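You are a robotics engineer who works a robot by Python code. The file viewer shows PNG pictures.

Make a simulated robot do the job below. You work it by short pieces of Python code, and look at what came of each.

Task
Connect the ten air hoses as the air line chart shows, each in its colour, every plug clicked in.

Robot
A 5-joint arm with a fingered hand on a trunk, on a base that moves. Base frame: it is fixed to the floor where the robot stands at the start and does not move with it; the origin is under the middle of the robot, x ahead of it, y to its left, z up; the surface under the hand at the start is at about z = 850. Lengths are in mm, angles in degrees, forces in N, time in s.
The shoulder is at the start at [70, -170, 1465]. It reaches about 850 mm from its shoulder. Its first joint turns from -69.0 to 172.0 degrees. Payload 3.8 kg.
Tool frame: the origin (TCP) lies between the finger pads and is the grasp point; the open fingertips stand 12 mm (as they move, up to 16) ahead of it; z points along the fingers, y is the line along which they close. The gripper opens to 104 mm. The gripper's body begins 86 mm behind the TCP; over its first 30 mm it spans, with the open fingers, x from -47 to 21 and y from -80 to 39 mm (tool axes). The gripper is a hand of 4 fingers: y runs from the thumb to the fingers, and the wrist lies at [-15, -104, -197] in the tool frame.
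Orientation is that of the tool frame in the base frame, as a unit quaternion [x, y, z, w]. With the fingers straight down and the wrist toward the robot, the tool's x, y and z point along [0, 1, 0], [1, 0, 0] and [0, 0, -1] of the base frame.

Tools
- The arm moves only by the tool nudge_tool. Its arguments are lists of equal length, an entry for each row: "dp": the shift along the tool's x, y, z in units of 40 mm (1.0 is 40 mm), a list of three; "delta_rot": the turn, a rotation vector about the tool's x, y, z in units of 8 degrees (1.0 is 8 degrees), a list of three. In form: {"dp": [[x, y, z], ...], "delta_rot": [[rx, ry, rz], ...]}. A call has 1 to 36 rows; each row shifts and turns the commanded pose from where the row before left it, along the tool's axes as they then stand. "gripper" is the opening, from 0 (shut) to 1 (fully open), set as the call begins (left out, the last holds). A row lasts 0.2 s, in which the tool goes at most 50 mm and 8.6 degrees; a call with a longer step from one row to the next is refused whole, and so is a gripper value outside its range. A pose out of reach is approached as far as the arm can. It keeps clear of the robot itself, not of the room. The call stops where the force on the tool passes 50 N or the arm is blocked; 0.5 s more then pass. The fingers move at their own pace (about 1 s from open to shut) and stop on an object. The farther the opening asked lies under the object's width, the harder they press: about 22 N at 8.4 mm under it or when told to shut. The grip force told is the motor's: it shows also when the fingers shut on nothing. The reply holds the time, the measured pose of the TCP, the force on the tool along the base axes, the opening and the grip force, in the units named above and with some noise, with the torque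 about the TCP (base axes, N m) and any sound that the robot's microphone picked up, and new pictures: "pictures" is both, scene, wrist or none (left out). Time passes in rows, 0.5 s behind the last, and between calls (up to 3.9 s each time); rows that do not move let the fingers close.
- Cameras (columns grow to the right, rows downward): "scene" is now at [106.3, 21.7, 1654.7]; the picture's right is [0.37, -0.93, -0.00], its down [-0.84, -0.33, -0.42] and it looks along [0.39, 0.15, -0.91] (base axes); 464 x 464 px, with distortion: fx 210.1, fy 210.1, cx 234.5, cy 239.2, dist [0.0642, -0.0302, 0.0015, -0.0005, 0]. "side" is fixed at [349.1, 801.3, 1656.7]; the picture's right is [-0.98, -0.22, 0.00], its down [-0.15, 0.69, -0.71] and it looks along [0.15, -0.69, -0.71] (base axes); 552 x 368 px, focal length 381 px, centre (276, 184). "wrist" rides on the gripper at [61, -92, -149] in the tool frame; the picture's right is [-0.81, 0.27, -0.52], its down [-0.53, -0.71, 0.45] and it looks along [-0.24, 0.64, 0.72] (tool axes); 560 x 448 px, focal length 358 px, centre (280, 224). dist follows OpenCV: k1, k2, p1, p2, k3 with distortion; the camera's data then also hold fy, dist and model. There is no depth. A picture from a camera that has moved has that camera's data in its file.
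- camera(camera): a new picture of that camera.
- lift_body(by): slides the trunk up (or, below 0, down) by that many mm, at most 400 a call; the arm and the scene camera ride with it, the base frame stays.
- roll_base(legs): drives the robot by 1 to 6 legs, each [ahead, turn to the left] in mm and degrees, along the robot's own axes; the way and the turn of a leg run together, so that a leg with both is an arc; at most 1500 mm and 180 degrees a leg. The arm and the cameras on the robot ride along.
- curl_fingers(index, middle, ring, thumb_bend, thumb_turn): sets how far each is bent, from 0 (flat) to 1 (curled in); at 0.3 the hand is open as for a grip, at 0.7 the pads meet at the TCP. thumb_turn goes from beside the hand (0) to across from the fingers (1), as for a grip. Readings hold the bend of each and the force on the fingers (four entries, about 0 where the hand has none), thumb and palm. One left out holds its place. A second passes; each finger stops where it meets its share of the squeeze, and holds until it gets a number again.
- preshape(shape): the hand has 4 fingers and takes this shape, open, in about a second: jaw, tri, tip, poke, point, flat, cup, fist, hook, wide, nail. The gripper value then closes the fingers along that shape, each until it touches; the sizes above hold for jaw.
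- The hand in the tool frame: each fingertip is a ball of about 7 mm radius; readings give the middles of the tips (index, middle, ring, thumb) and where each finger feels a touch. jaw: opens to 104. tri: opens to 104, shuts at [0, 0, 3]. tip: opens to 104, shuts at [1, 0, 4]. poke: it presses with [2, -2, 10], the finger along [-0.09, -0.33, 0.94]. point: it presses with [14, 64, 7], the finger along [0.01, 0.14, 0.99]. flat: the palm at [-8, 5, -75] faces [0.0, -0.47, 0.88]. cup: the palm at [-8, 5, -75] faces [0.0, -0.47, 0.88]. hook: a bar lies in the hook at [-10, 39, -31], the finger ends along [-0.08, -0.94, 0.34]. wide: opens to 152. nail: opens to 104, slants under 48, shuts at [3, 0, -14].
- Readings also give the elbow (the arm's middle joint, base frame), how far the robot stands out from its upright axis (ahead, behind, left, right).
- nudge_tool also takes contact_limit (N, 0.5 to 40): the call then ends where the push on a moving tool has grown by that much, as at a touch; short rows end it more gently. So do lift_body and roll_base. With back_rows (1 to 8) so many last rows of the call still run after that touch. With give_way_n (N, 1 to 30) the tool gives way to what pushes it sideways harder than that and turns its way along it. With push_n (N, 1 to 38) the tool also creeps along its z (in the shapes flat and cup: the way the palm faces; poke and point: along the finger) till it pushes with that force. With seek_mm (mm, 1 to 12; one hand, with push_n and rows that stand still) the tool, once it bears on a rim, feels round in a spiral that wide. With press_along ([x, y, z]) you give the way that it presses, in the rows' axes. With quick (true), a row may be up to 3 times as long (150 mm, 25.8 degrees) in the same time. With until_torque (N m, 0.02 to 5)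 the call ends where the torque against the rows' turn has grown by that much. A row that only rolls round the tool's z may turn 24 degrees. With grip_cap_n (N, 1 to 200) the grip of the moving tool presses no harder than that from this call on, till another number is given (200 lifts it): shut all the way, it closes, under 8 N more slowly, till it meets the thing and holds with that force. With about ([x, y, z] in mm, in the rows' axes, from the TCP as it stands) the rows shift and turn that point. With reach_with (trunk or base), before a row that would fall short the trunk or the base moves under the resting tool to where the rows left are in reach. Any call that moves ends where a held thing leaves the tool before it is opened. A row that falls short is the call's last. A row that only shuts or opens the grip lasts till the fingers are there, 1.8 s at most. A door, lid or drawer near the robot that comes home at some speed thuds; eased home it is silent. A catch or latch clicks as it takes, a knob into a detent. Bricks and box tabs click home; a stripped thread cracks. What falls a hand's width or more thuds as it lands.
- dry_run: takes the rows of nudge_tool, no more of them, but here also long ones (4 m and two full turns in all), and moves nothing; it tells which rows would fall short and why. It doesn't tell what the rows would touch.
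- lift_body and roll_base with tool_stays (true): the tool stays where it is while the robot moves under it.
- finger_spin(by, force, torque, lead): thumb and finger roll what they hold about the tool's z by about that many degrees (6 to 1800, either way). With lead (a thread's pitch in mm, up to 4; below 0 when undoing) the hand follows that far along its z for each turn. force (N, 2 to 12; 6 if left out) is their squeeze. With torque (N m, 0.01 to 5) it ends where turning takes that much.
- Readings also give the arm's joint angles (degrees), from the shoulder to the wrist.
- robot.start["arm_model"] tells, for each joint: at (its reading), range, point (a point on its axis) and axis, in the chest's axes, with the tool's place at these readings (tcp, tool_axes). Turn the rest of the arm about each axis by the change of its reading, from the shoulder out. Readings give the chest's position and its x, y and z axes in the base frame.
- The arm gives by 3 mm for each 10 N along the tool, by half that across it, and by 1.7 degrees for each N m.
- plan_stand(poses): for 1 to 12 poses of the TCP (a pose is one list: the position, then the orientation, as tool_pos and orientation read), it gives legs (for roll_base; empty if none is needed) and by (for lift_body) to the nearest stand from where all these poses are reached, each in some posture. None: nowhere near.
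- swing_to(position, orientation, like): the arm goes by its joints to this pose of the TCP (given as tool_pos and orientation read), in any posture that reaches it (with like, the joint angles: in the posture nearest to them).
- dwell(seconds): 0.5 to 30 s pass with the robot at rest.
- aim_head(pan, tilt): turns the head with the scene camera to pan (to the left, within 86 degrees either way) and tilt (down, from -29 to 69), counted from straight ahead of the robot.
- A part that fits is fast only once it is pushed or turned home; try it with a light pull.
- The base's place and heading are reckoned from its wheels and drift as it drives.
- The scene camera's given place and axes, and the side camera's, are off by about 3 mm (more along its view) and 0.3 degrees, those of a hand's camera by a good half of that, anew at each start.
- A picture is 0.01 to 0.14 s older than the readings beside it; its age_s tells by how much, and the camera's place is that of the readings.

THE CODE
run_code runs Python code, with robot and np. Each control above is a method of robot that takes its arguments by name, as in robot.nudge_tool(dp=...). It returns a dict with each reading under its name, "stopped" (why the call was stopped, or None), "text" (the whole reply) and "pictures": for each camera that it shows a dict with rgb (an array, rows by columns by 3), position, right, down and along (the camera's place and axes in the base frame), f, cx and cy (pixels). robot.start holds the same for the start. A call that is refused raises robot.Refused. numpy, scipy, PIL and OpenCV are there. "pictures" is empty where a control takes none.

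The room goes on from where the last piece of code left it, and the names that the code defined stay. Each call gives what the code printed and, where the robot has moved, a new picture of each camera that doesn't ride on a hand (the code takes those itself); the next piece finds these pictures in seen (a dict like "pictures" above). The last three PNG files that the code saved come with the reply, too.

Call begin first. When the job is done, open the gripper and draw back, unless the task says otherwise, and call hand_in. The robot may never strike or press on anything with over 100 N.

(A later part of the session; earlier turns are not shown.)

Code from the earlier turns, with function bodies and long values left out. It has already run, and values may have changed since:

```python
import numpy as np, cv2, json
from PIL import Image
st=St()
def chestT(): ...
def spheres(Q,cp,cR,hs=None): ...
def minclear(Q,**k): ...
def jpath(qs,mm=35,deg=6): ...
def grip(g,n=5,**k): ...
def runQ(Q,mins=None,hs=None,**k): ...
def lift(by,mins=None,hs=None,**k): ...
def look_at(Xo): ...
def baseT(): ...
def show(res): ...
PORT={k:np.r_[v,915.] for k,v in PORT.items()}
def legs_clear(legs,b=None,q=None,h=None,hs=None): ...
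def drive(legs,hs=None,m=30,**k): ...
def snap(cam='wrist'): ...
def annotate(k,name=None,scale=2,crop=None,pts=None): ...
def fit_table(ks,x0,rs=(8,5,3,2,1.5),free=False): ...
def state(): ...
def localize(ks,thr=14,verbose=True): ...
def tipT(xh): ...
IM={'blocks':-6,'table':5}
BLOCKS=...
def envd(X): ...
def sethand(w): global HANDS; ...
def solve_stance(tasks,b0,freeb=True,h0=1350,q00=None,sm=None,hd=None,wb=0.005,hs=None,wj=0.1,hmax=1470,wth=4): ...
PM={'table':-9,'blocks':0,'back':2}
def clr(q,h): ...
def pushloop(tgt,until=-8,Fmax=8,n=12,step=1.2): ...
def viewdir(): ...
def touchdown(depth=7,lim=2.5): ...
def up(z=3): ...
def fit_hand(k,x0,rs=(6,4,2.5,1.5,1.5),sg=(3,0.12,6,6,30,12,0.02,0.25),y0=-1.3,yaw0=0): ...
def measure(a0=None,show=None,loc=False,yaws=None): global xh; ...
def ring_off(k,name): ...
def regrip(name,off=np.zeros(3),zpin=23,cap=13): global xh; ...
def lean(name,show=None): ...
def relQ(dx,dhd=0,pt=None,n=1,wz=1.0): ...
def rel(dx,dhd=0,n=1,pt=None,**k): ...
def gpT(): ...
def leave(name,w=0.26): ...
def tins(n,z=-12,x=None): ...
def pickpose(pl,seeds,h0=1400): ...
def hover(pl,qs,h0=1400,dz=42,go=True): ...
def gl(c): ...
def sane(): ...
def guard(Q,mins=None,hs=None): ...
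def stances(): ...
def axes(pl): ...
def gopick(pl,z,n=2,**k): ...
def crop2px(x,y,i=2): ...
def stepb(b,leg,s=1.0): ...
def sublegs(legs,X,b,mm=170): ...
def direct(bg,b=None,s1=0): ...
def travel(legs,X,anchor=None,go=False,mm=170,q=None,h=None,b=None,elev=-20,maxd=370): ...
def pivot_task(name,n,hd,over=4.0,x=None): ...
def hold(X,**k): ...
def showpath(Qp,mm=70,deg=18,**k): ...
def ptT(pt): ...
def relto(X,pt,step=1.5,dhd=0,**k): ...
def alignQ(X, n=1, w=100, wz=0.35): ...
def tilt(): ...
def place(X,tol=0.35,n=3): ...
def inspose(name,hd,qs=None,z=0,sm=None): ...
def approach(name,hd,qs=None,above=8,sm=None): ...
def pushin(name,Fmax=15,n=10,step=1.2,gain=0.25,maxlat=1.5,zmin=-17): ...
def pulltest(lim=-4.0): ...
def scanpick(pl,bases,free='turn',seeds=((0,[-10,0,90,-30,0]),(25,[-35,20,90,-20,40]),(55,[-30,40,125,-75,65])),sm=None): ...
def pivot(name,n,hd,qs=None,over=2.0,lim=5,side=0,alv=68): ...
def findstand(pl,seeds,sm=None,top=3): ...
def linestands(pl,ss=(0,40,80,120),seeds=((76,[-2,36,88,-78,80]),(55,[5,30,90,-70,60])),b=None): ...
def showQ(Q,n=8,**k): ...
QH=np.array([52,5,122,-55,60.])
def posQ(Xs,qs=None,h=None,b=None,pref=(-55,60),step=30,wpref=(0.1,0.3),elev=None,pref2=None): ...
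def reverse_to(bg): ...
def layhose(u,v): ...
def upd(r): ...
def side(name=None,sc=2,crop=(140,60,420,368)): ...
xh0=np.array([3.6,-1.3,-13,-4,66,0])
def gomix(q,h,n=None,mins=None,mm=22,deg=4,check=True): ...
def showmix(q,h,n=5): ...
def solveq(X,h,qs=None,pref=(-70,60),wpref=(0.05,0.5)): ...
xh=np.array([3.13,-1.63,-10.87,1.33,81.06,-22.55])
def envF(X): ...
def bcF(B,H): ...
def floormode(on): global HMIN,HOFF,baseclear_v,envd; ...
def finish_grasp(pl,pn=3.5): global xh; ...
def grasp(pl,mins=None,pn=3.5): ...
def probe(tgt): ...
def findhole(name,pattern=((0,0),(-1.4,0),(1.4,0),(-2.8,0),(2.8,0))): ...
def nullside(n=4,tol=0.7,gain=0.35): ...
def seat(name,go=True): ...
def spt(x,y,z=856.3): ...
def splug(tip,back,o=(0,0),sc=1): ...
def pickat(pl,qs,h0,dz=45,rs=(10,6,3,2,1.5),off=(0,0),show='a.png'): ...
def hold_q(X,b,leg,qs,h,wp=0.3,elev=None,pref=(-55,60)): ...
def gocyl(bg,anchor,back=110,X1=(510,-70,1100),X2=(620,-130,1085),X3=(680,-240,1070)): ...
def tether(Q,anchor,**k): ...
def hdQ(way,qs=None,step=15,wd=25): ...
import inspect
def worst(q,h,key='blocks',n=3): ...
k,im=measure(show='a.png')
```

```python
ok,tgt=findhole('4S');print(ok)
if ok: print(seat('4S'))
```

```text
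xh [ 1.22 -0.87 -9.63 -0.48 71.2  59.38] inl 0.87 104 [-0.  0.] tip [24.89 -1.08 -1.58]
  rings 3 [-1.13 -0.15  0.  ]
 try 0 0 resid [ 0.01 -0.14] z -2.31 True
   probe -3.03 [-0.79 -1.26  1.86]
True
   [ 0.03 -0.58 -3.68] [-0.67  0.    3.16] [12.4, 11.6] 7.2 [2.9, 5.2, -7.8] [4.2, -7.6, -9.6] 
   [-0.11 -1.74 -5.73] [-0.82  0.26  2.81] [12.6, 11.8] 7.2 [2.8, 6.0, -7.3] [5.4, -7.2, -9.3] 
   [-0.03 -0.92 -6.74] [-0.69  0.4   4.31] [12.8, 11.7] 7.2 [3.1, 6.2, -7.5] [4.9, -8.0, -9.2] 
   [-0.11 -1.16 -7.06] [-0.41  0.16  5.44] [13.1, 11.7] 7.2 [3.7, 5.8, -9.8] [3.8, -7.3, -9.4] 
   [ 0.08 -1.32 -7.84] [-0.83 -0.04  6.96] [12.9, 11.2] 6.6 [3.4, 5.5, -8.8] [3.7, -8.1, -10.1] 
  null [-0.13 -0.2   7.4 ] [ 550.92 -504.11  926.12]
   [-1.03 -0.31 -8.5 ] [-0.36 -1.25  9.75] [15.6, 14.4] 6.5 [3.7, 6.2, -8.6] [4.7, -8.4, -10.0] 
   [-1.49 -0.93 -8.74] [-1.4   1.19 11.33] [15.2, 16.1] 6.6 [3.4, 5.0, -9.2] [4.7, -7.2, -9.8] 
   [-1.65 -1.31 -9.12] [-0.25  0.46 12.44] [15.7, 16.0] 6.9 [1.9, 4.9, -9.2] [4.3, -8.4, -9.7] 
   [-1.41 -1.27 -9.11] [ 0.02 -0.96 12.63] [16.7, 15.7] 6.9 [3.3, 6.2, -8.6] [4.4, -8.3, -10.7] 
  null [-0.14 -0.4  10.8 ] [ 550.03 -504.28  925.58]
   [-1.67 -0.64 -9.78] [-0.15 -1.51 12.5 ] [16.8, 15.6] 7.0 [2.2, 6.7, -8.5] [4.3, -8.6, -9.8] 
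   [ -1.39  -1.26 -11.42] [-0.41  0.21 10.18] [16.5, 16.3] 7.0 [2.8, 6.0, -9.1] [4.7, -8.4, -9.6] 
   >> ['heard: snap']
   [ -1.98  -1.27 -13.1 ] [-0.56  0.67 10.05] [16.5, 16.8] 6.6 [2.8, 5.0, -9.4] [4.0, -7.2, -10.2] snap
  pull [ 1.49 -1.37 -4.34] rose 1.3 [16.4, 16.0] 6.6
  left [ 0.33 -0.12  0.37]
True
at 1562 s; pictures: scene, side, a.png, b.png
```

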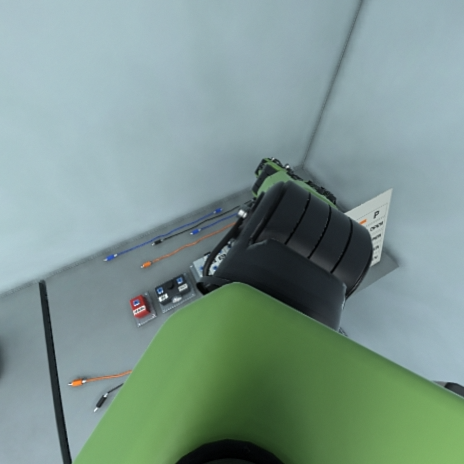

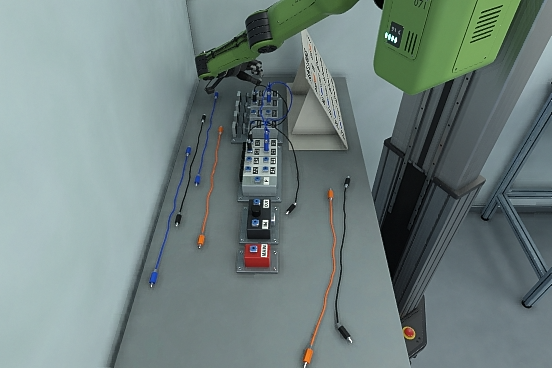

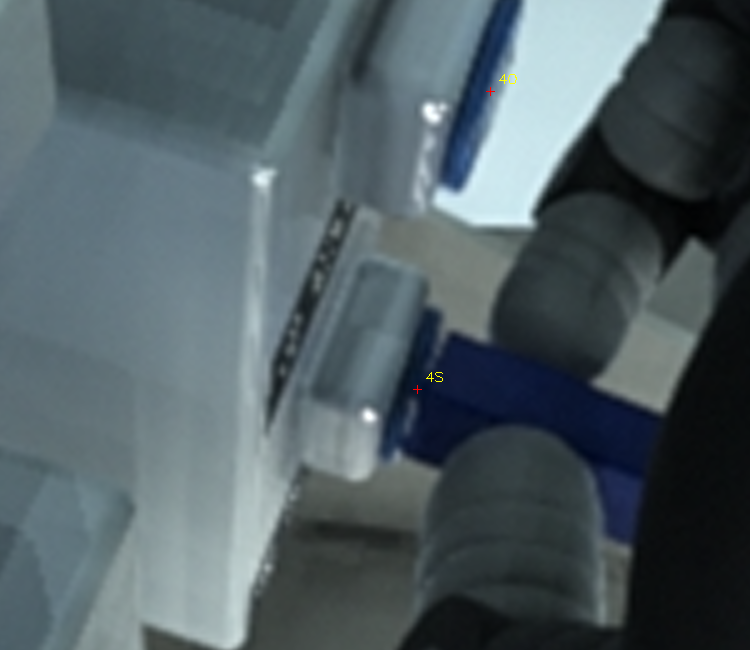

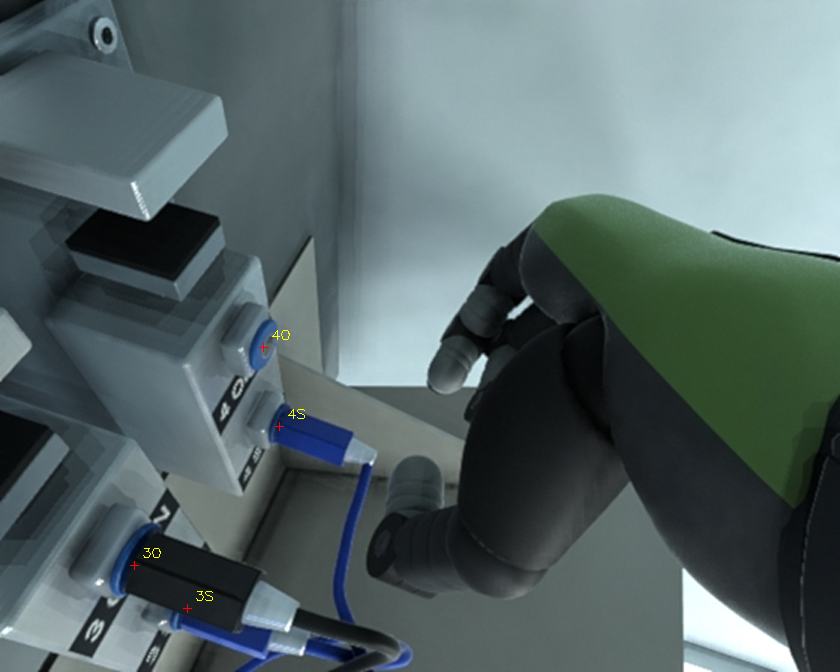

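```python
print(baseT(),st.q,st.cp[2])
```

```text
[183.38 -22.16  33.07] [  16.5   48.5   14.4 -100.3   56. ] 1429.0
at 1562 s; pictures: none, as the robot has not moved
```

```python
lift(1485-st.cp[2],mins=IM)
qm=[-30,58,85,-80,58];qo=[-40,66,123,-60,60]
showpath([st.q,[0,52,40,-95,58],qm,qo])
im=side('a.png',4,(230,150,340,240))
```

```text
[  16.   49.   14. -100.   56.] [ 578. -508. 1019.] -144 [152, 110, 60, 172, 69]
[ 12.  49.  21. -99.  56.] [ 592. -526. 1020.] -138 [158, 123, 59, 156, 75]
[  8.  50.  27. -98.  57.] [ 607. -540. 1023.] -131 [163, 116, 60, 144, 86]
[  4.  51.  34. -96.  57.] [ 622. -551. 1026.] -125 [167, 110, 61, 137, 96]
[  0.  52.  40. -95.  58.] [ 637. -557. 1030.] -118 [169, 107, 64, 134, 106]
[ -5.  53.  48. -92.  58.] [ 655. -559. 1031.] -110 [171, 105, 71, 137, 113]
[-10.  54.  55. -90.  58.] [ 671. -555. 1032.] -101 [172, 102, 81, 146, 116]
[-15.  55.  63. -87.  58.] [ 685. -544. 1031.] -93 [172, 99, 94, 163, 115]
[-20.  56.  70. -85.  58.] [ 694. -527. 1029.] -85 [170, 97, 87, 184, 111]
[-25.  57.  78. -82.  58.] [ 698. -504. 1025.] -77 [166, 98, 86, 208, 102]
[-30.  58.  85. -80.  58.] [ 696. -476. 1020.] -70 [161, 96, 92, 238, 90]
[-32.  60.  93. -76.  58.] [ 716. -428. 1023.] -58 [164, 103, 77, 279, 106]
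[-34.  61. 100. -72.  59.] [ 726. -374. 1028.] -46 [170, 110, 68, 274, 119]
[-36.  63. 108. -68.  59.] [ 727. -318. 1037.] -33 [179, 117, 69, 270, 128]
[-38.  64. 115. -64.  60.] [ 718. -259. 1049.] -18 [190, 121, 82, 267, 131]
[-40.  66. 123. -60.  60.] [ 698. -201. 1064.] -3 [205, 124, 105, 264, 126]
at 1563 s; pictures: scene, side, a.png
```

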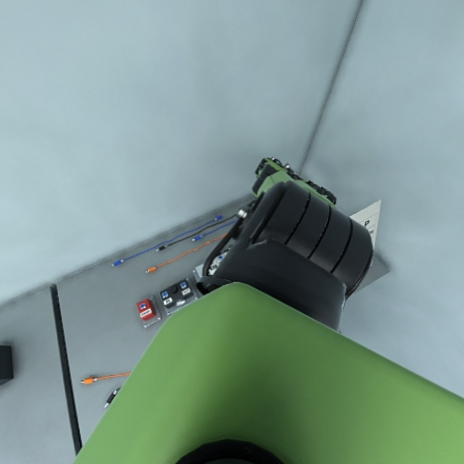

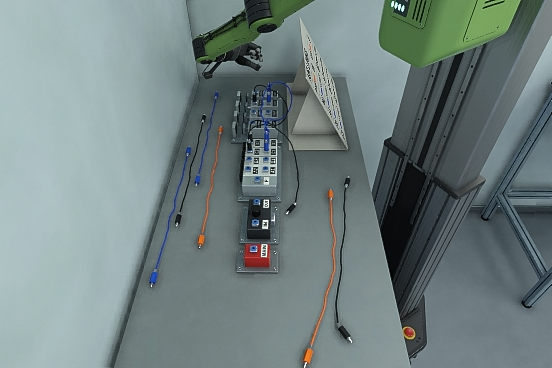

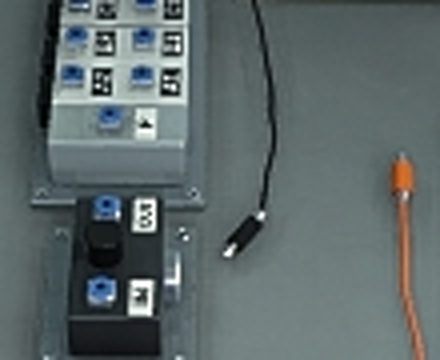

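```python
runQ(jpath([st.q,[0,52,40,-95,58],qm,qo],35,6),mins={'blocks':30,'table':40,'chart':30})
pl=splug((226,254),(263,215),(230,150),4);print(pl)
bg=[-100,10,55];lg=direct(bg);print(lg)
travel(lg,[560,-50,1100])
scanpick([470,13,56],[(-100,10),(-120,10),(-80,0)],free='turn',seeds=((55,[-18,39,99,-84,100]),),sm={'blocks':-6})
print(PM,IM)
```

```text
[471.96  13.83  54.28]
[[0.0, -39.547676255244625], [-285.2011283910762, 0.0], [0.0, 61.473854881656166]]
[  0. -20.] [-47.  61. 135. -17.  59.] [ 569.  -17. 1128.] [ 548. -148. 1128.] clr 59 tether 0 base 33
[  0. -20.] [-10.  -8. 133. -98.  55.] [ 581.  -23. 1093.] [ 557. -158. 1093.] clr 60 tether 0 base 76
[-143.    0.] [  6.  -8. 119. -95.  32.] [ 654. -160. 1114.] [ 513. -144. 1114.] clr 57 tether 0 base 90
[-143.    0.] [  59.   -8.   29. -100.   55.] [ 639. -120. 1092.] [ 497. -104. 1092.] clr 76 tether 0 base 143
[ 0. 12.] [ 24.  -8.  82. -61.  55.] [ 552. -122. 1100.] [ 565.   20. 1100.] clr 60 tether 0 base 164
[ 0. 12.] [ 15.   6.  94. -56.  60.] [ 550. -120. 1100.] [ 563.   21. 1100.] clr 61 tether 0 base 164
[ 0. 12.] [  6.  24. 101. -56.  60.] [ 550. -120. 1100.] [ 563.   21. 1100.] clr 70 tether 0 base 164
[ 0. 12.] [ -8.  45. 107. -56.  60.] [ 550. -120. 1100.] [ 563.   21. 1100.] clr 85 tether 0 base 164
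[ 0. 12.] [-31.  70. 110. -59.  60.] [ 550. -120. 1100.] [ 563.   21. 1100.] clr 103 tether 0 base 164
[-100.   10.   57.] 0.0 [-17.  38.  99. -86. 101.] 1375 0.0 -34 [-1, 120, 333, 503, -4] 164.0
[-120.   10.   55.] 0.0 [-13.  38.  96. -85.  98.] 1374 0.0 -34 [-1, 130, 333, 511, -4] 145.0
[-80.   0.  58.] 0.0 [-20.  38. 104. -90. 104.] 1368 0.0 -34 [-1, 102, 333, 491, -4] 181.0
{'table': -9, 'blocks': 0, 'back': 2} {'blocks': -6, 'table': 5}
at 1569 s; pictures: scene, side
```

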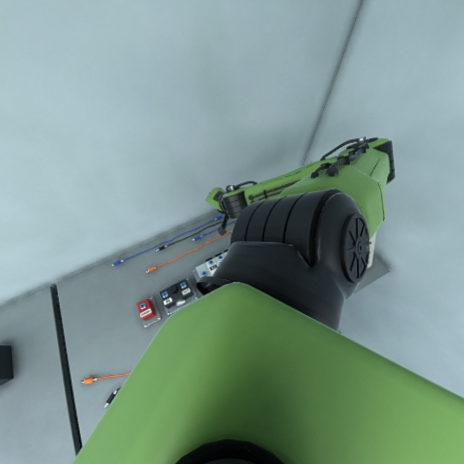

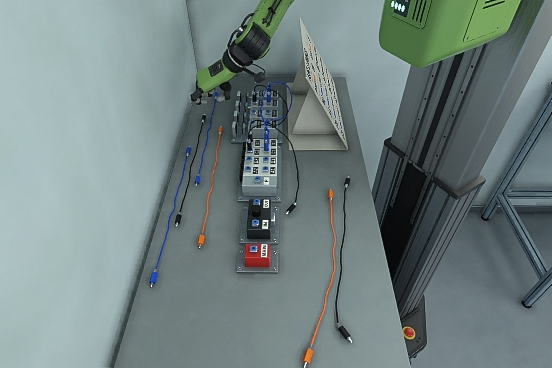

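```python
q_,b_=travel([[-110.,0]],[580,-60,1110])
lg=direct(bg,b_);print(lg);travel(lg,[540,-20,1110],q=q_,b=b_)
```

```text
[-110.    0.] [-38.  48. 133. -34.  61.] [ 629.  -30. 1108.] [ 536.  -90. 1108.] clr 60 tether 0 base 33
[[0.0, -58.81376718990944], [-212.2684752937548, 0.0], [0.0, 80.73994581632098]]
[  0. -20.] [-19.  -5. 130. -56.  60.] [ 525.   57. 1110.] [ 546.  -97. 1110.] clr 60 tether 0 base 125
[  0. -20.] [   9.   -8.  115. -106.   55.] [ 567.  -46. 1097.] [ 551. -208. 1097.] clr 65 tether 0 base 168
[  0. -20.] [  22.   -8.   99. -108.   37.] [ 602. -205. 1104.] [ 531. -369. 1104.] clr 57 tether 0 base 141
[-106.    0.] [  31.   -8.   98. -106.   31.] [ 580. -394. 1174.] [ 485. -348. 1174.] clr 54 tether 0 base 141
[-106.    0.] [  33.   -8.   99. -108.   43.] [ 494. -350. 1196.] [ 398. -304. 1196.] clr 56 tether 0 base 164
[ 0. 13.] [ 61.  -8.  27. -70.  46.] [ 532. -333. 1115.] [ 594. -177. 1115.] clr 56 tether 0 base 164
[ 0. 13.] [ 59.  -8.  31. -91.  58.] [ 528. -169. 1105.] [ 552.  -18. 1105.] clr 65 tether 0 base 164
[ 0. 13.] [ 16.  -2.  95. -61.  60.] [ 533.  -95. 1110.] [ 540.   55. 1110.] clr 74 tether 0 base 164
[ 0. 13.] [  6.  16. 104. -56.  60.] [ 532.  -95. 1110.] [ 539.   55. 1110.] clr 82 tether 0 base 164
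[ 0. 13.] [ -7.  39. 111. -56.  60.] [ 532.  -95. 1110.] [ 539.   55. 1110.] clr 98 tether 0 base 164
[ 0. 13.] [-30.  69. 115. -59.  60.] [ 532.  -94. 1110.] [ 539.   56. 1110.] clr 119 tether 0 base 164
at 1569 s; pictures: none, as the robot has not moved
```

```python
showpath([st.q,[-10,40,128,-55,60],QH])
```

```text
[-40.  66. 123. -60.  60.] [ 697. -201. 1064.] -3 [206, 124, 106, 264, 126]
[-32.  59. 124. -59.  60.] [ 716. -151. 1084.] 5 [223, 120, 88, 278, 148]
[-25.  53. 126. -57.  60.] [ 735.  -99. 1113.] 12 [249, 101, 70, 302, 189]
[-17.  46. 127. -56.  60.] [ 752.  -49. 1150.] 17 [282, 68, 55, 332, 244]
[-10.  40. 128. -55.  60.] [ 766.   -3. 1195.] 21 [318, 41, 44, 368, 249]
[ -3.  36. 127. -55.  60.] [ 787.   25. 1237.] 22 [303, 28, 26, 402, 227]
[  4.  32. 127. -55.  60.] [ 805.   52. 1284.] 23 [294, 25, 11, 437, 207]
[ 11.  28. 126. -55.  60.] [ 817.   78. 1335.] 24 [291, 37, 1, 475, 198]
[ 19.  24. 125. -55.  60.] [ 825.  101. 1391.] 25 [294, 69, -5, 514, 198]
[ 26.  20. 125. -55.  60.] [ 826.  121. 1448.] 26 [304, 109, -5, 550, 210]
[ 33.  16. 124. -55.  60.] [ 822.  139. 1506.] 27 [320, 152, -2, 550, 233]
[ 39.  12. 123. -55.  60.] [ 811.  152. 1565.] 28 [340, 194, 7, 550, 265]
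[ 46.   9. 123. -55.  60.] [ 795.  163. 1623.] 30 [365, 226, 21, 550, 295]
[ 52.   5. 122. -55.  60.] [ 773.  170. 1679.] 31 [394, 258, 41, 550, 318]
at 1569 s; pictures: none, as the robot has not moved
```

```python
travel([[-130.,0]],[580,-60,1110],go=True)
showpath([st.q,QH],mm=120,deg=30)
lg=reverse_to(bg);print(lg,legs_clear(lg,q=np.array(QH,float)))
```

```text
base [ 74.02 -86.88  32.67] {'pin': [524.0, -90.8, 1107.3], 'elev': -10, 'azim': 103, 'hd': 33} [0.0, 0.0] 27.0
[-34.  40. 134. -44.  60.] [ 524.  -91. 1107.] 33 [242, 61, 280, 244, 167]
[-26.  37. 133. -45.  60.] [ 562.  -66. 1138.] 32 [269, 79, 244, 271, 196]
[-18.  33. 132. -46.  60.] [ 596.  -41. 1174.] 31 [300, 79, 213, 302, 237]
[-10.  30. 131. -47.  60.] [ 626.  -18. 1215.] 30 [285, 71, 185, 335, 273]
[ -3.  27. 130. -48.  60.] [ 652.    4. 1262.] 29 [275, 58, 162, 370, 269]
[  5.  24. 129. -49.  60.] [ 673.   25. 1312.] 29 [272, 45, 143, 407, 251]
[ 13.  21. 128. -50.  60.] [ 689.   44. 1367.] 29 [276, 26, 130, 444, 232]
[ 21.  18. 126. -51.  60.] [ 698.   61. 1425.] 29 [286, 26, 120, 482, 227]
[ 29.  14. 125. -52.  60.] [ 702.   75. 1486.] 29 [303, 55, 117, 482, 231]
[ 36.  11. 124. -53.  60.] [ 698.   87. 1549.] 29 [327, 96, 120, 482, 249]
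[ 44.   8. 123. -54.  60.] [ 686.   95. 1613.] 30 [357, 143, 130, 482, 278]
[ 52.   5. 122. -55.  60.] [ 667.  100. 1677.] 31 [393, 192, 147, 482, 317]
[[0.0, -61.77936406786722], [-199.16972688613504, 0.0], [0.0, 84.10554269427877]] {'table': 393.83730894044334, 'chart': 116.87782977509531, 'back': 128.96259111498023, 'right': 155.98792483524824, 'blocks': 302.5917640240511, 'base': 142.98485862216552}
at 1573 s; pictures: scene, side
```

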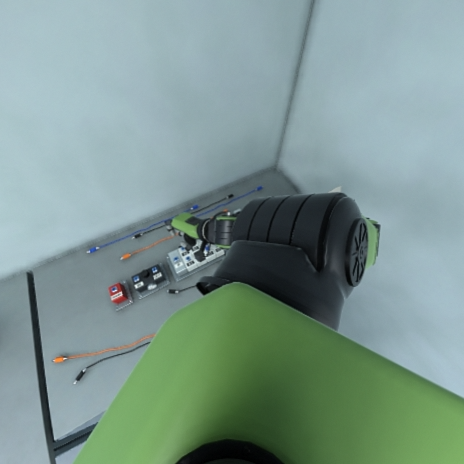

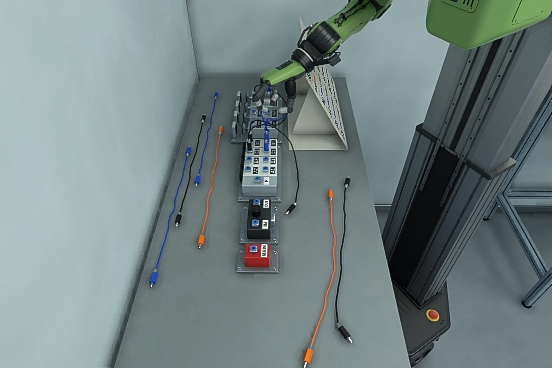

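```python
way=[st.q,[-10,55,130,-50,60],[30,40,125,-55,60],QH]
P_=jpath(way,35,6);c=minclear(P_);print(c)
if min(c.values())>45:
    runQ(P_,mins={'blocks':30,'table':40,'chart':35})
    drive(reverse_to([-100,10,56]))
    grip(0.205);sethand(21)
    q,h=hover([471,13.5,55],[-18,39,99,-84,100],1378,go=False);showmix(q,h+45,8)
```

```text
{'table': 242, 'chart': 61, 'back': 82, 'right': 244, 'blocks': 167}
t 1586.7 stop None | T [ 349.99  444.05 1680.88] q [ 52.4   4.7 121.5 -54.7  59.8] h 1484.0 F [-0.1, -0.4, -0.1] w 27.0 ff 0.0 
   base [-104.64    4.38   58.07]
final [-16.49  37.83  96.58 -85.42 102.71] 1386 {'al': 90.0, 'tilt': -0.1, 'yaw': -0.2} {'table': 0, 'chart': 125, 'back': 334, 'right': 508, 'blocks': -2} err 1.9
[ 52.   5. 122. -55.  60.] 1484 [ 348.  430. 1682.] 56 [396, 441, 449, 649, 429]
[ 44.   9. 118. -59.  65.] 1477 [ 394.  454. 1567.] 54 [351, 401, 405, 649, 390]
[ 35.  13. 115. -62.  71.] 1471 [ 432.  453. 1445.] 51 [312, 354, 372, 649, 354]
[ 27.  17. 112. -66.  76.] 1464 [ 459.  428. 1322.] 46 [282, 305, 341, 649, 332]
[ 18.  21. 109. -70.  81.] 1457 [ 476.  379. 1205.] 39 [260, 258, 323, 649, 313]
[  9.  25. 106. -74.  87.] 1451 [ 484.  309. 1100.] 29 [239, 217, 315, 649, 191]
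[  1.  30. 103. -78.  92.] 1444 [ 483.  221. 1013.] 12 [153, 184, 316, 599, 105]
[ -8.  34. 100. -82.  97.] 1437 [476. 121. 946.] -11 [87, 163, 325, 552, 40]
[-16.  38.  97. -85. 103.] 1431 [465.  14. 904.] -35 [45, 146, 338, 509, 22]
at 1588 s; pictures: scene, side
```

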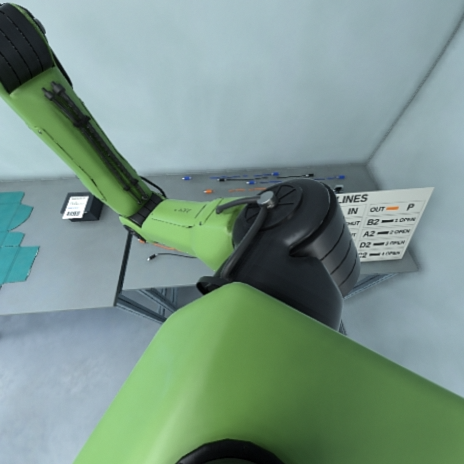

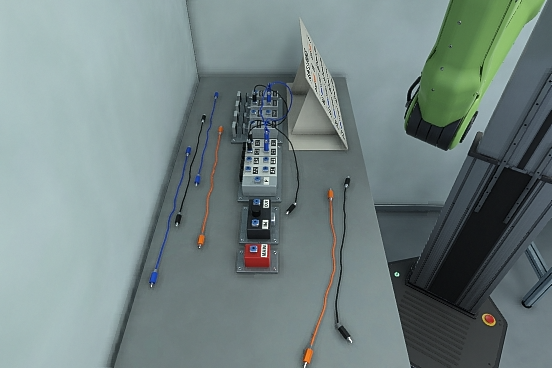

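```python
gomix(q,h+75,mins={'table':15,'blocks':20,'chart':30})
k=snap();localize([k]);x,info,im=fit_table([k],[471,13.5,55],rs=(10,6,3,2,1.5));print('plug',x,info['inl'])
Image.fromarray(im).save('a.png');annotate(k,'b.png',1.6);print(baseT())
```

```text
localize n 4 shift [ 0.97  1.   -0.14 -0.01] rms 0.1 dz -0.13
plug [471.93  15.49  56.48 856.26   0.03   0.53] 0.6
[-103.66    7.04   57.93]
at 1600 s; pictures: scene, side, a.png, b.png
```

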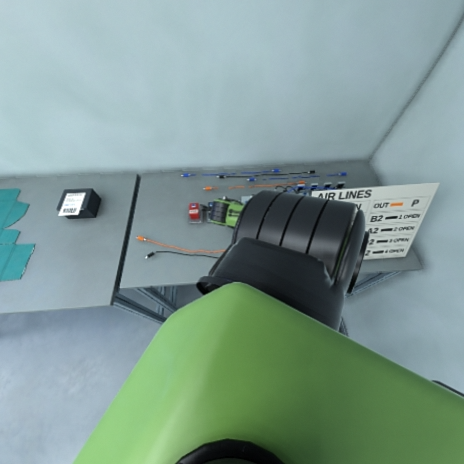

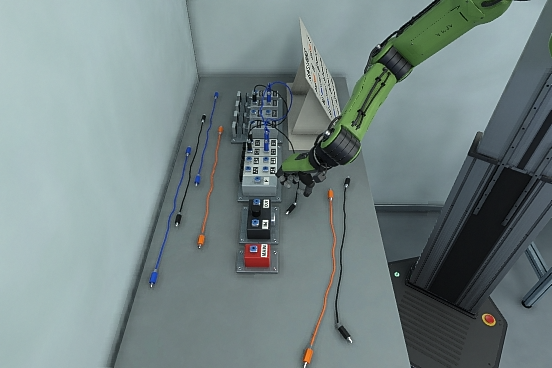

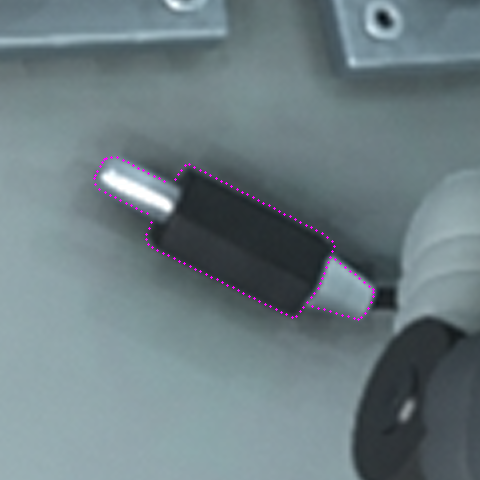

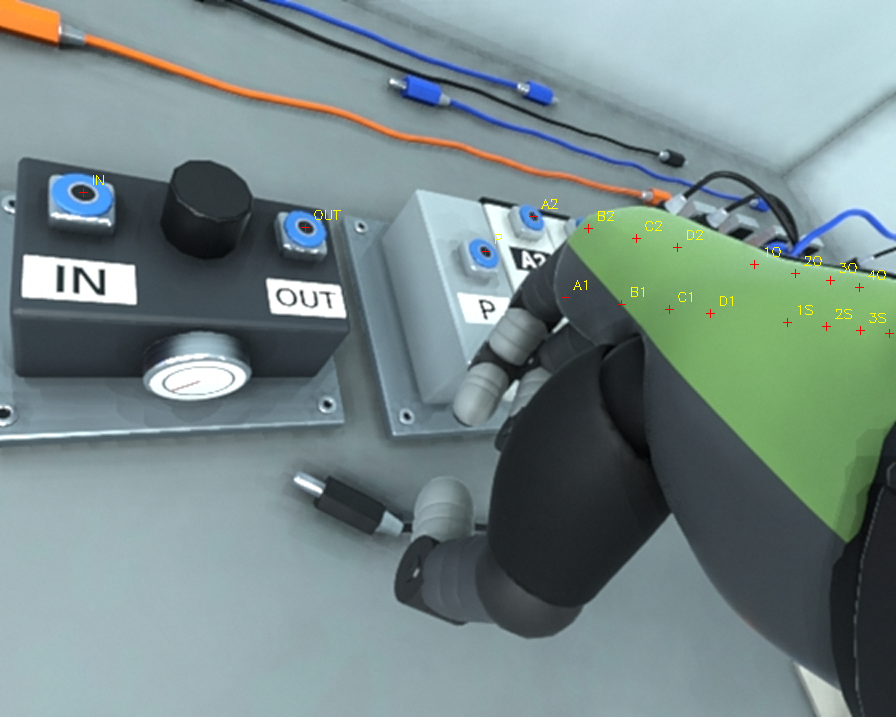

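```python
pl=x[:3].copy();q,h=hover(pl,st.q,1385,go=False);print(worst(q,h,n=4));print(BLOCKS)
```

```text
final [-17.    38.14  96.87 -84.24 101.57] 1386 {'al': 90.0, 'tilt': -0.1, 'yaw': 0.1} {'table': 1, 'chart': 125, 'back': 332, 'right': 507, 'blocks': -2} err 2.0
[(1, -0.4, [492.0, -2.0, 865.0], 8.0), (0, 8.5, [481.0, 5.0, 858.0], 7.5), (8, 10.1, [483.0, -13.0, 873.0], 9.5), (2, 11.1, [506.0, -9.0, 880.0], 9.5)]
[([517, -525, 850], [616, -290, 900]), ([616, -525, 850], [686, -290, 903]), ([515, -239, 850], [636, -27, 900]), ([521, 22, 850], [583, 123, 900]), ([506, 55, 850], [523, 90, 897]), ([551, 58, 850], [579, 86, 930]), ([521, 168, 850], [583, 208, 900]), ([497, -550, 850], [700, -270, 859]), ([497, -255, 850], [645, 235, 859]), ([480, 600, 850], [720, 830, 940])]
at 1600 s; pictures: none, as the robot has not moved
```

```python
PM['blocks']=-6
try:
    pl=pickat(pl,st.q,1385,dz=42,rs=(5,3,2,1.5))
finally: PM['blocks']=0
state()
```

```text
final [-17.    38.14  96.87 -84.24 101.57] 1386 {'al': 90.0, 'tilt': -0.1, 'yaw': 0.1} {'table': 1, 'chart': 125, 'back': 332, 'right': 507, 'blocks': -2} err 2.0
localize n 5 shift [-0.61 -0.14  0.06  0.43] rms 0.14 dz 0.29
plug [471.49  15.01  56.1  856.27  -0.02  -0.24] 0.91
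err [-0.62  0.53  0.02] {'al': 89.8, 'tilt': -0.2, 'yaw': 0.3}
Traceback (most recent call last):
  File "code117", line 4, in gopick
    p0=pinT();return quiet(cart(lambda s:task_pick(p0+(pickpt(pl,z)-p0)*s,pl[2],al=90,tilt=0,wy=50,wt=200,wal=60),n),PM,**k)
                     ~~~~~^^^^^^^^^^^^^^^^^^^^^^^^^^^^^^^^^^^^^^^^^^^^^^^^^^^^^^^^^^^^^^^^^^^^^^^^^^^^^^^^^^^^^^^^^^^^^^^^^^
  File "code79", line 4, in quiet
    guard(Q,mins);r=_runQ(Q,**k)
    ~~~~~^^^^^^^^
  File "code115", line 12, in guard
    def guard(Q,mins=None,hs=None): sane();return _guard0(Q,mins,hs)
                                                  ~~~~~~~^^^^^^^^^^^
  File "code14", line 9, in guard
    if v.min()<lim: raise Exception(f'guard {k} {v.min():.1f} start {v[0]:.1f}')
                    ^^^^^^^^^^^^^^^^^^^^^^^^^^^^^^^^^^^^^^^^^^^^^^^^^^^^^^^^^^^^
Exception: guard blocks -7.6 start 6.2
at 1605 s; pictures: scene, side
```

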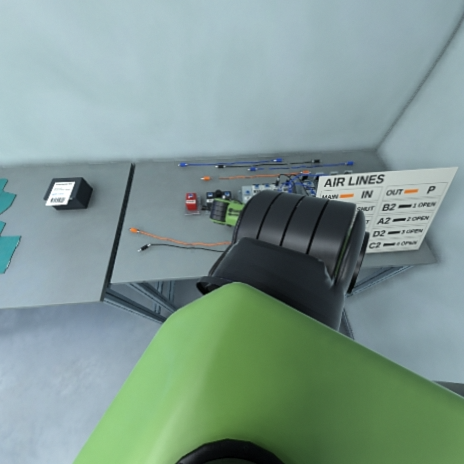

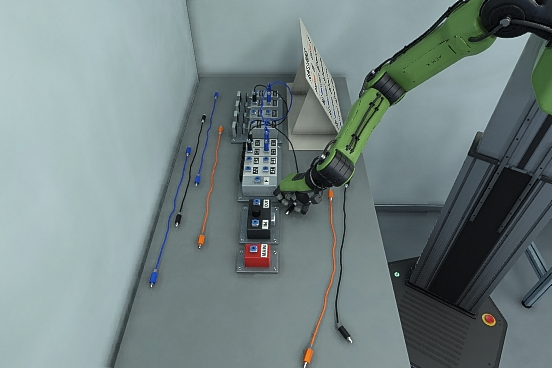

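```python
pl=np.array([471.49,15.01,56.1]);k=snap();annotate(k,'a.png',3,(150,170,350,380))
PM['blocks']=-9
try:
    r=gopick(pl,853,14,contact_limit=3.0);state()
finally: PM['blocks']=0
k=snap();annotate(k,'b.png',3,(150,170,350,380))
```

```text
pin [471.32  15.43 857.94] F [0.1, 0.6, 1.4] None w 20.9 ff 0.1 [0.9, 0.0, 0.0, 0.1, 0.0, 0.0] tips [[3.2, 16.5, -14.2], [1.9, -18.6, -15.0]] touch [[6.2, 12.9, -5.7], None, None, None] h 1394.9
at 1609 s; pictures: scene, side, a.png, b.png
```

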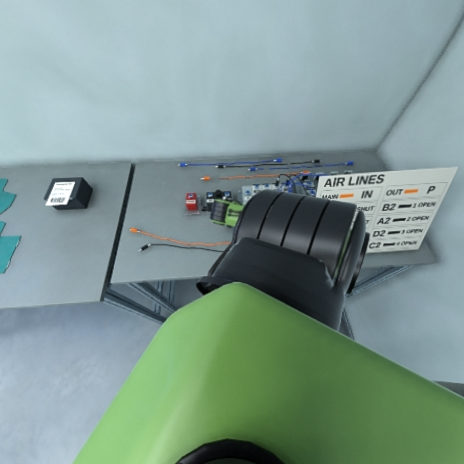

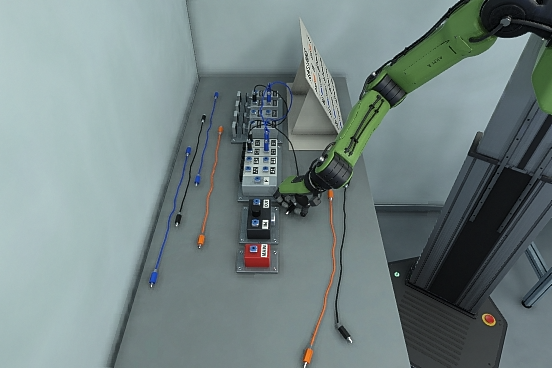

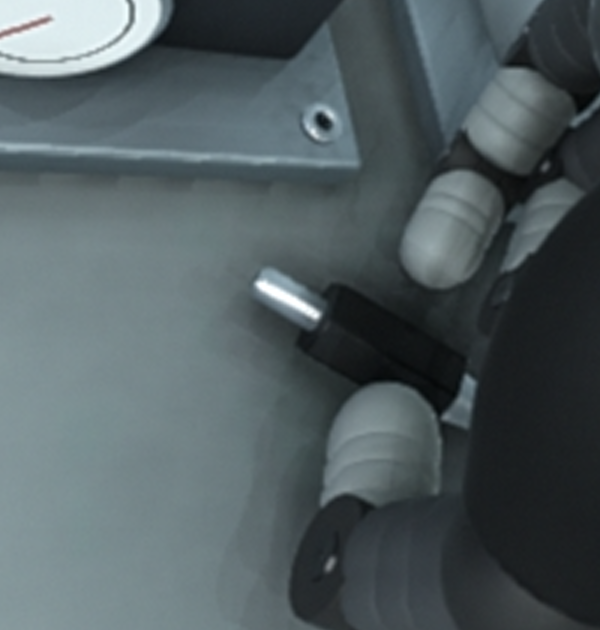

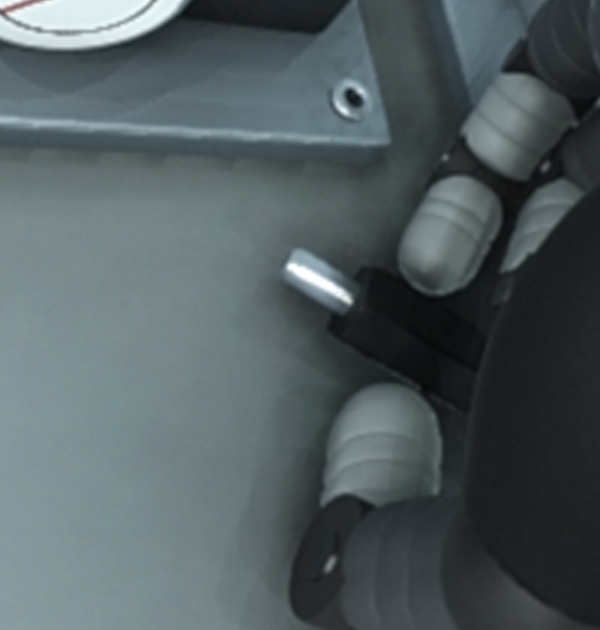

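```python
PM['blocks']=-9
try: im=finish_grasp(pl)
finally: PM['blocks']=0
Image.fromarray(im).save('a.png')
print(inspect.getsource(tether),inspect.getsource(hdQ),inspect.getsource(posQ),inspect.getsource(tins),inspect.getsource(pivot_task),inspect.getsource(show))
```

```text
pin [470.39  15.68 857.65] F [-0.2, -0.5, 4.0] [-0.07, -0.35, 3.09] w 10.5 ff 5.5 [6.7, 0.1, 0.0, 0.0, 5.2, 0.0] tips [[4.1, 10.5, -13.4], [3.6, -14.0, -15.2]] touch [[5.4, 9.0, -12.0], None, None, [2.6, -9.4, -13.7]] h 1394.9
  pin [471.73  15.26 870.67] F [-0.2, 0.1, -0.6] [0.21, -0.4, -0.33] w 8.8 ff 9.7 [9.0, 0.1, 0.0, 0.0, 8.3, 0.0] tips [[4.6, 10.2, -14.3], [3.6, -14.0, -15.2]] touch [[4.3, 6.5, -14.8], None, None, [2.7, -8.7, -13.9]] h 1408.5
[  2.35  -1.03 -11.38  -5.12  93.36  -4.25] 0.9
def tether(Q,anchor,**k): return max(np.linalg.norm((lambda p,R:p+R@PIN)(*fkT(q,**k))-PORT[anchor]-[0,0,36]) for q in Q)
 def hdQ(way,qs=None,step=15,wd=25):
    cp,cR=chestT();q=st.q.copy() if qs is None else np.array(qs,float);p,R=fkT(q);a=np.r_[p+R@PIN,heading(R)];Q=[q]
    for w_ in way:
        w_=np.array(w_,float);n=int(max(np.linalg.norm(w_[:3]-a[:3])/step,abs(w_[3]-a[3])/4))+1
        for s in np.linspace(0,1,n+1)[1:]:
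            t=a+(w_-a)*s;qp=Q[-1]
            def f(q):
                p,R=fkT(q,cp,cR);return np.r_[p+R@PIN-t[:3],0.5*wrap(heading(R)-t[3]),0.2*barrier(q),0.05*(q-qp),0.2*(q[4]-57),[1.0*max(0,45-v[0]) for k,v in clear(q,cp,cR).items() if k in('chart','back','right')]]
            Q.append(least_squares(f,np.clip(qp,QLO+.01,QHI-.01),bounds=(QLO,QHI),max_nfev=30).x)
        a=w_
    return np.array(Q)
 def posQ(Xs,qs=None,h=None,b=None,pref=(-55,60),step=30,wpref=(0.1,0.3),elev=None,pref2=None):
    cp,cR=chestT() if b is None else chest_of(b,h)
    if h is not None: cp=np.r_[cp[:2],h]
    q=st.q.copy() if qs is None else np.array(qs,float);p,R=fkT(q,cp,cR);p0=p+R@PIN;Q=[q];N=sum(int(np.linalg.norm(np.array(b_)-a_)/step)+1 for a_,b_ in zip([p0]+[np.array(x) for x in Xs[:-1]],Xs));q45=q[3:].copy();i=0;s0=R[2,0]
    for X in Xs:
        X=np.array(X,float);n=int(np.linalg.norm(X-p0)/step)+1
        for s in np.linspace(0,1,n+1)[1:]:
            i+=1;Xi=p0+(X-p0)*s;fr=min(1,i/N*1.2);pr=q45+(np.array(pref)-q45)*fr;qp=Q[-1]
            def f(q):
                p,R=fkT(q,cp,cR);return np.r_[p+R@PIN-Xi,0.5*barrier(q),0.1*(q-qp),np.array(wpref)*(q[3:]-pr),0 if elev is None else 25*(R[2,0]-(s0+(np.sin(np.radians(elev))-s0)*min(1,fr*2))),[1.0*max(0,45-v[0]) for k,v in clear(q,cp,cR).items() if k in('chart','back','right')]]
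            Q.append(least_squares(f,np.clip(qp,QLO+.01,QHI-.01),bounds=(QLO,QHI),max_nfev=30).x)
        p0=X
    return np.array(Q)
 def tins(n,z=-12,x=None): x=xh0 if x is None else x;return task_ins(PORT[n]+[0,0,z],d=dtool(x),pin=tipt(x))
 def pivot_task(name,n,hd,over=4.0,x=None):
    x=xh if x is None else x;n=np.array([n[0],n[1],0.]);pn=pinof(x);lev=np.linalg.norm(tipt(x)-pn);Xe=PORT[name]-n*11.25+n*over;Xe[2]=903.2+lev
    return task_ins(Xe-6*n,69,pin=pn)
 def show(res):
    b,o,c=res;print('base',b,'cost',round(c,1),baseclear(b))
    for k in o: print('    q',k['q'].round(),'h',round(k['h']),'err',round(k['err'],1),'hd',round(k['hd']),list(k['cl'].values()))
at 1613 s; pictures: scene, side, a.png
```

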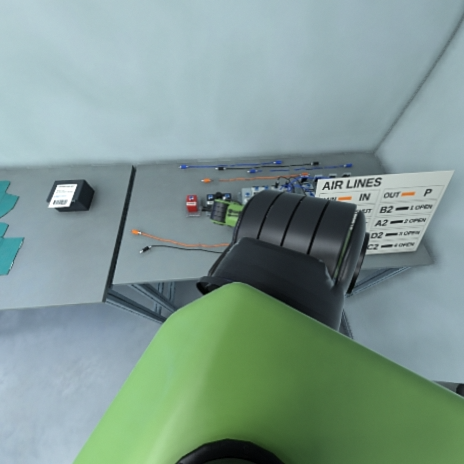

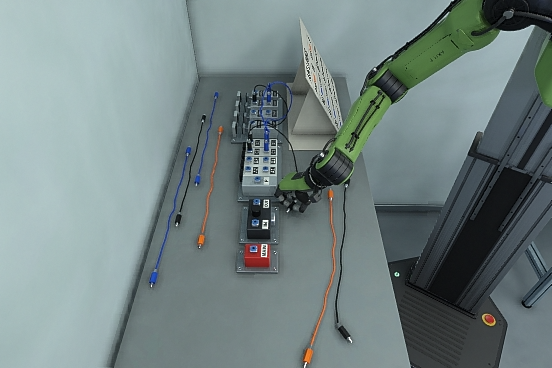

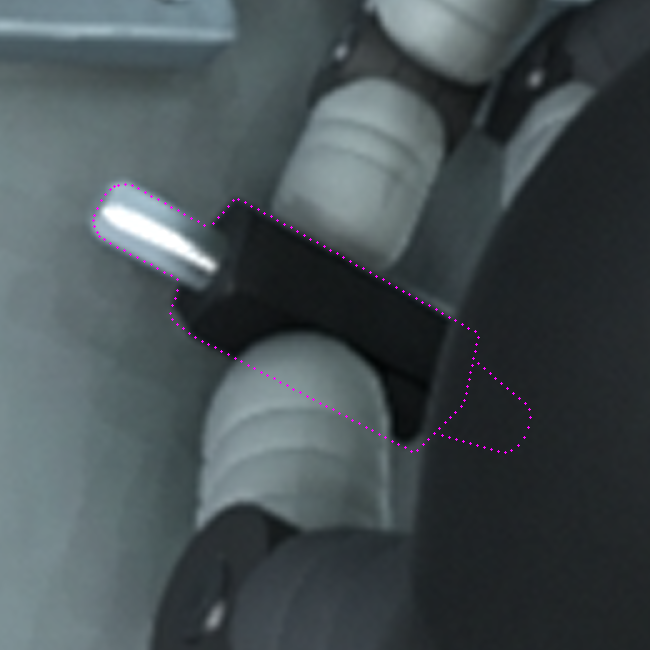

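```python
print(xh0)
lift(1485-st.cp[2],mins=PM);hold([470,-20,1080]);state()
for b0,hd in [((174,4,36.5),-129),((183,-22,33),-140),((160,-10,33),-135)]:
    res=solve_stance([tins('4O'),pivot_task('4O',(1,0),hd,x=xh0)],b0,True,1400,[[5,49,26,-98,56]]*2,hd=[hd,hd],hmax=1450,sm={'blocks':6,'chart':45});show(res)
side('a.png',3)
```

```text
[  3.6  -1.3 -13.   -4.   66.    0. ]
  hold [-46.  74. 123. -76.  60.] [ 471.  -19. 1079.] 164
  pin [ 466.06  -18.29 1078.94] F [0.5, 0.7, 0.3] None w 7.9 ff 10.4 [8.0, 0.1, 0.0, 0.0, 8.1, 0.0] tips [[4.1, 10.1, -14.2], [3.6, -13.1, -14.4]] touch [[3.6, 5.4, -15.4], None, None, [4.2, -8.3, -12.6]] h 1483.9
base [171.87 -27.18  37.41] cost 7.3 [115.49 372.82  34.97 272.98 385.  ]
    q [   6.   47.   26. -100.   59.] h 1405 err 0.3 hd -131 [50, 45, 66, 186, 6]
    q [ 13.  49.  14. -98.  53.] h 1397 err 1.2 hd -138 [55, 68, 60, 182, 5]
base [177.53 -17.96  34.76] cost 2.4 [105.21 382.04  34.98 273.58 385.  ]
    q [  11.   50.   23. -105.   57.] h 1374 err 0.3 hd -139 [50, 45, 48, 183, 6]
    q [  13.   49.   19. -103.   53.] h 1387 err 0.2 hd -140 [54, 57, 56, 182, 6]
base [176.86  -5.07  35.08] cost 3.2 [ 92.83 394.93  34.97 281.17 385.  ]
    q [   8.   50.   25. -102.   56.] h 1379 err 0.3 hd -135 [50, 45, 56, 184, 6]
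    q [  12.   50.   18. -101.   51.] h 1381 err 0.6 hd -139 [54, 55, 58, 182, 5]
at 1617 s; pictures: scene, side, a.png
```

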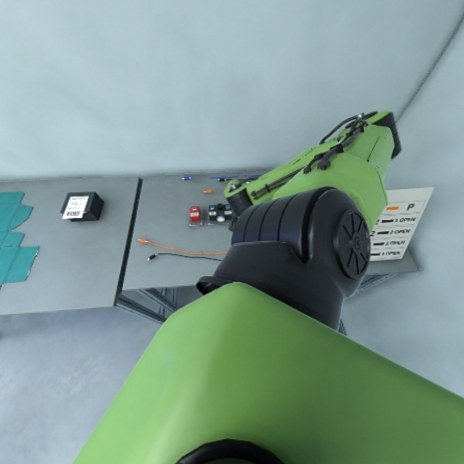

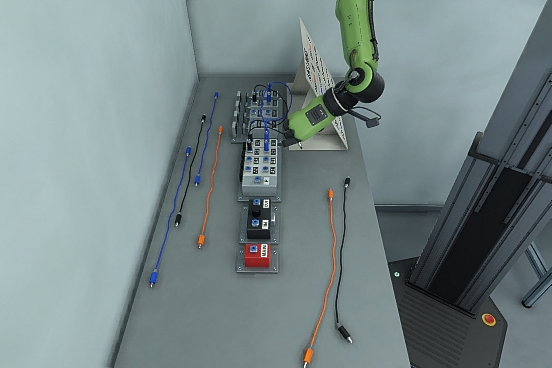

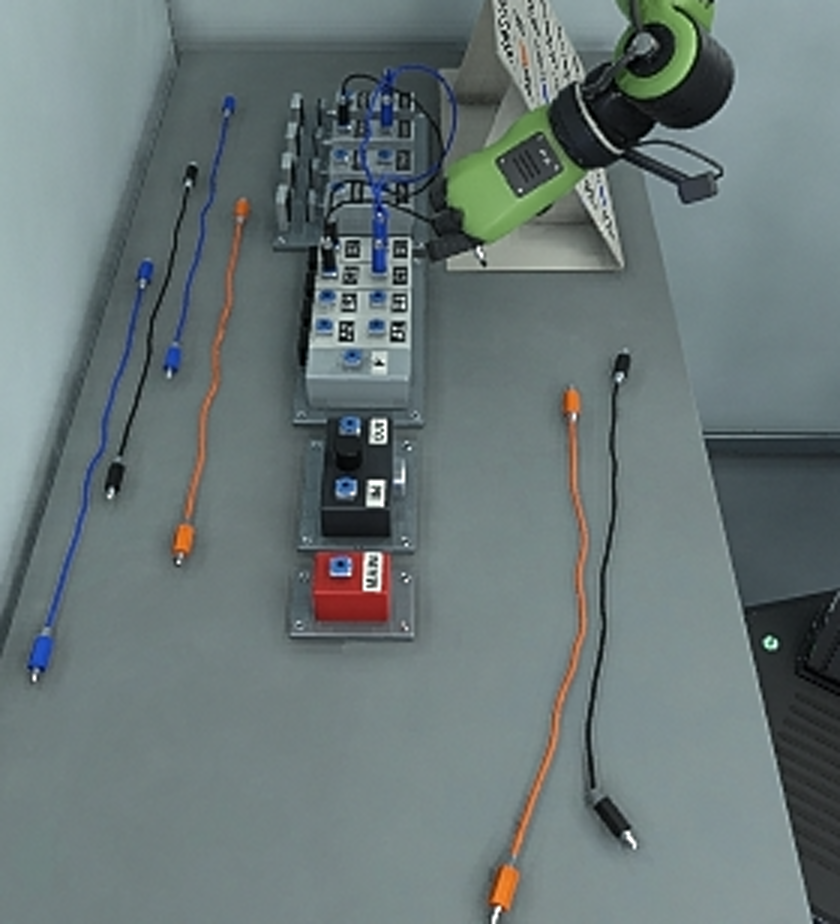

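```python
im=side(None,9,(235,100,305,170));k=snap();Image.fromarray(im).save('a.png');annotate(k,'b.png',2)
pb=look_at([550,-220,960]) if False else None
```

```text
at 1618 s; pictures: scene, side, a.png, b.png
```

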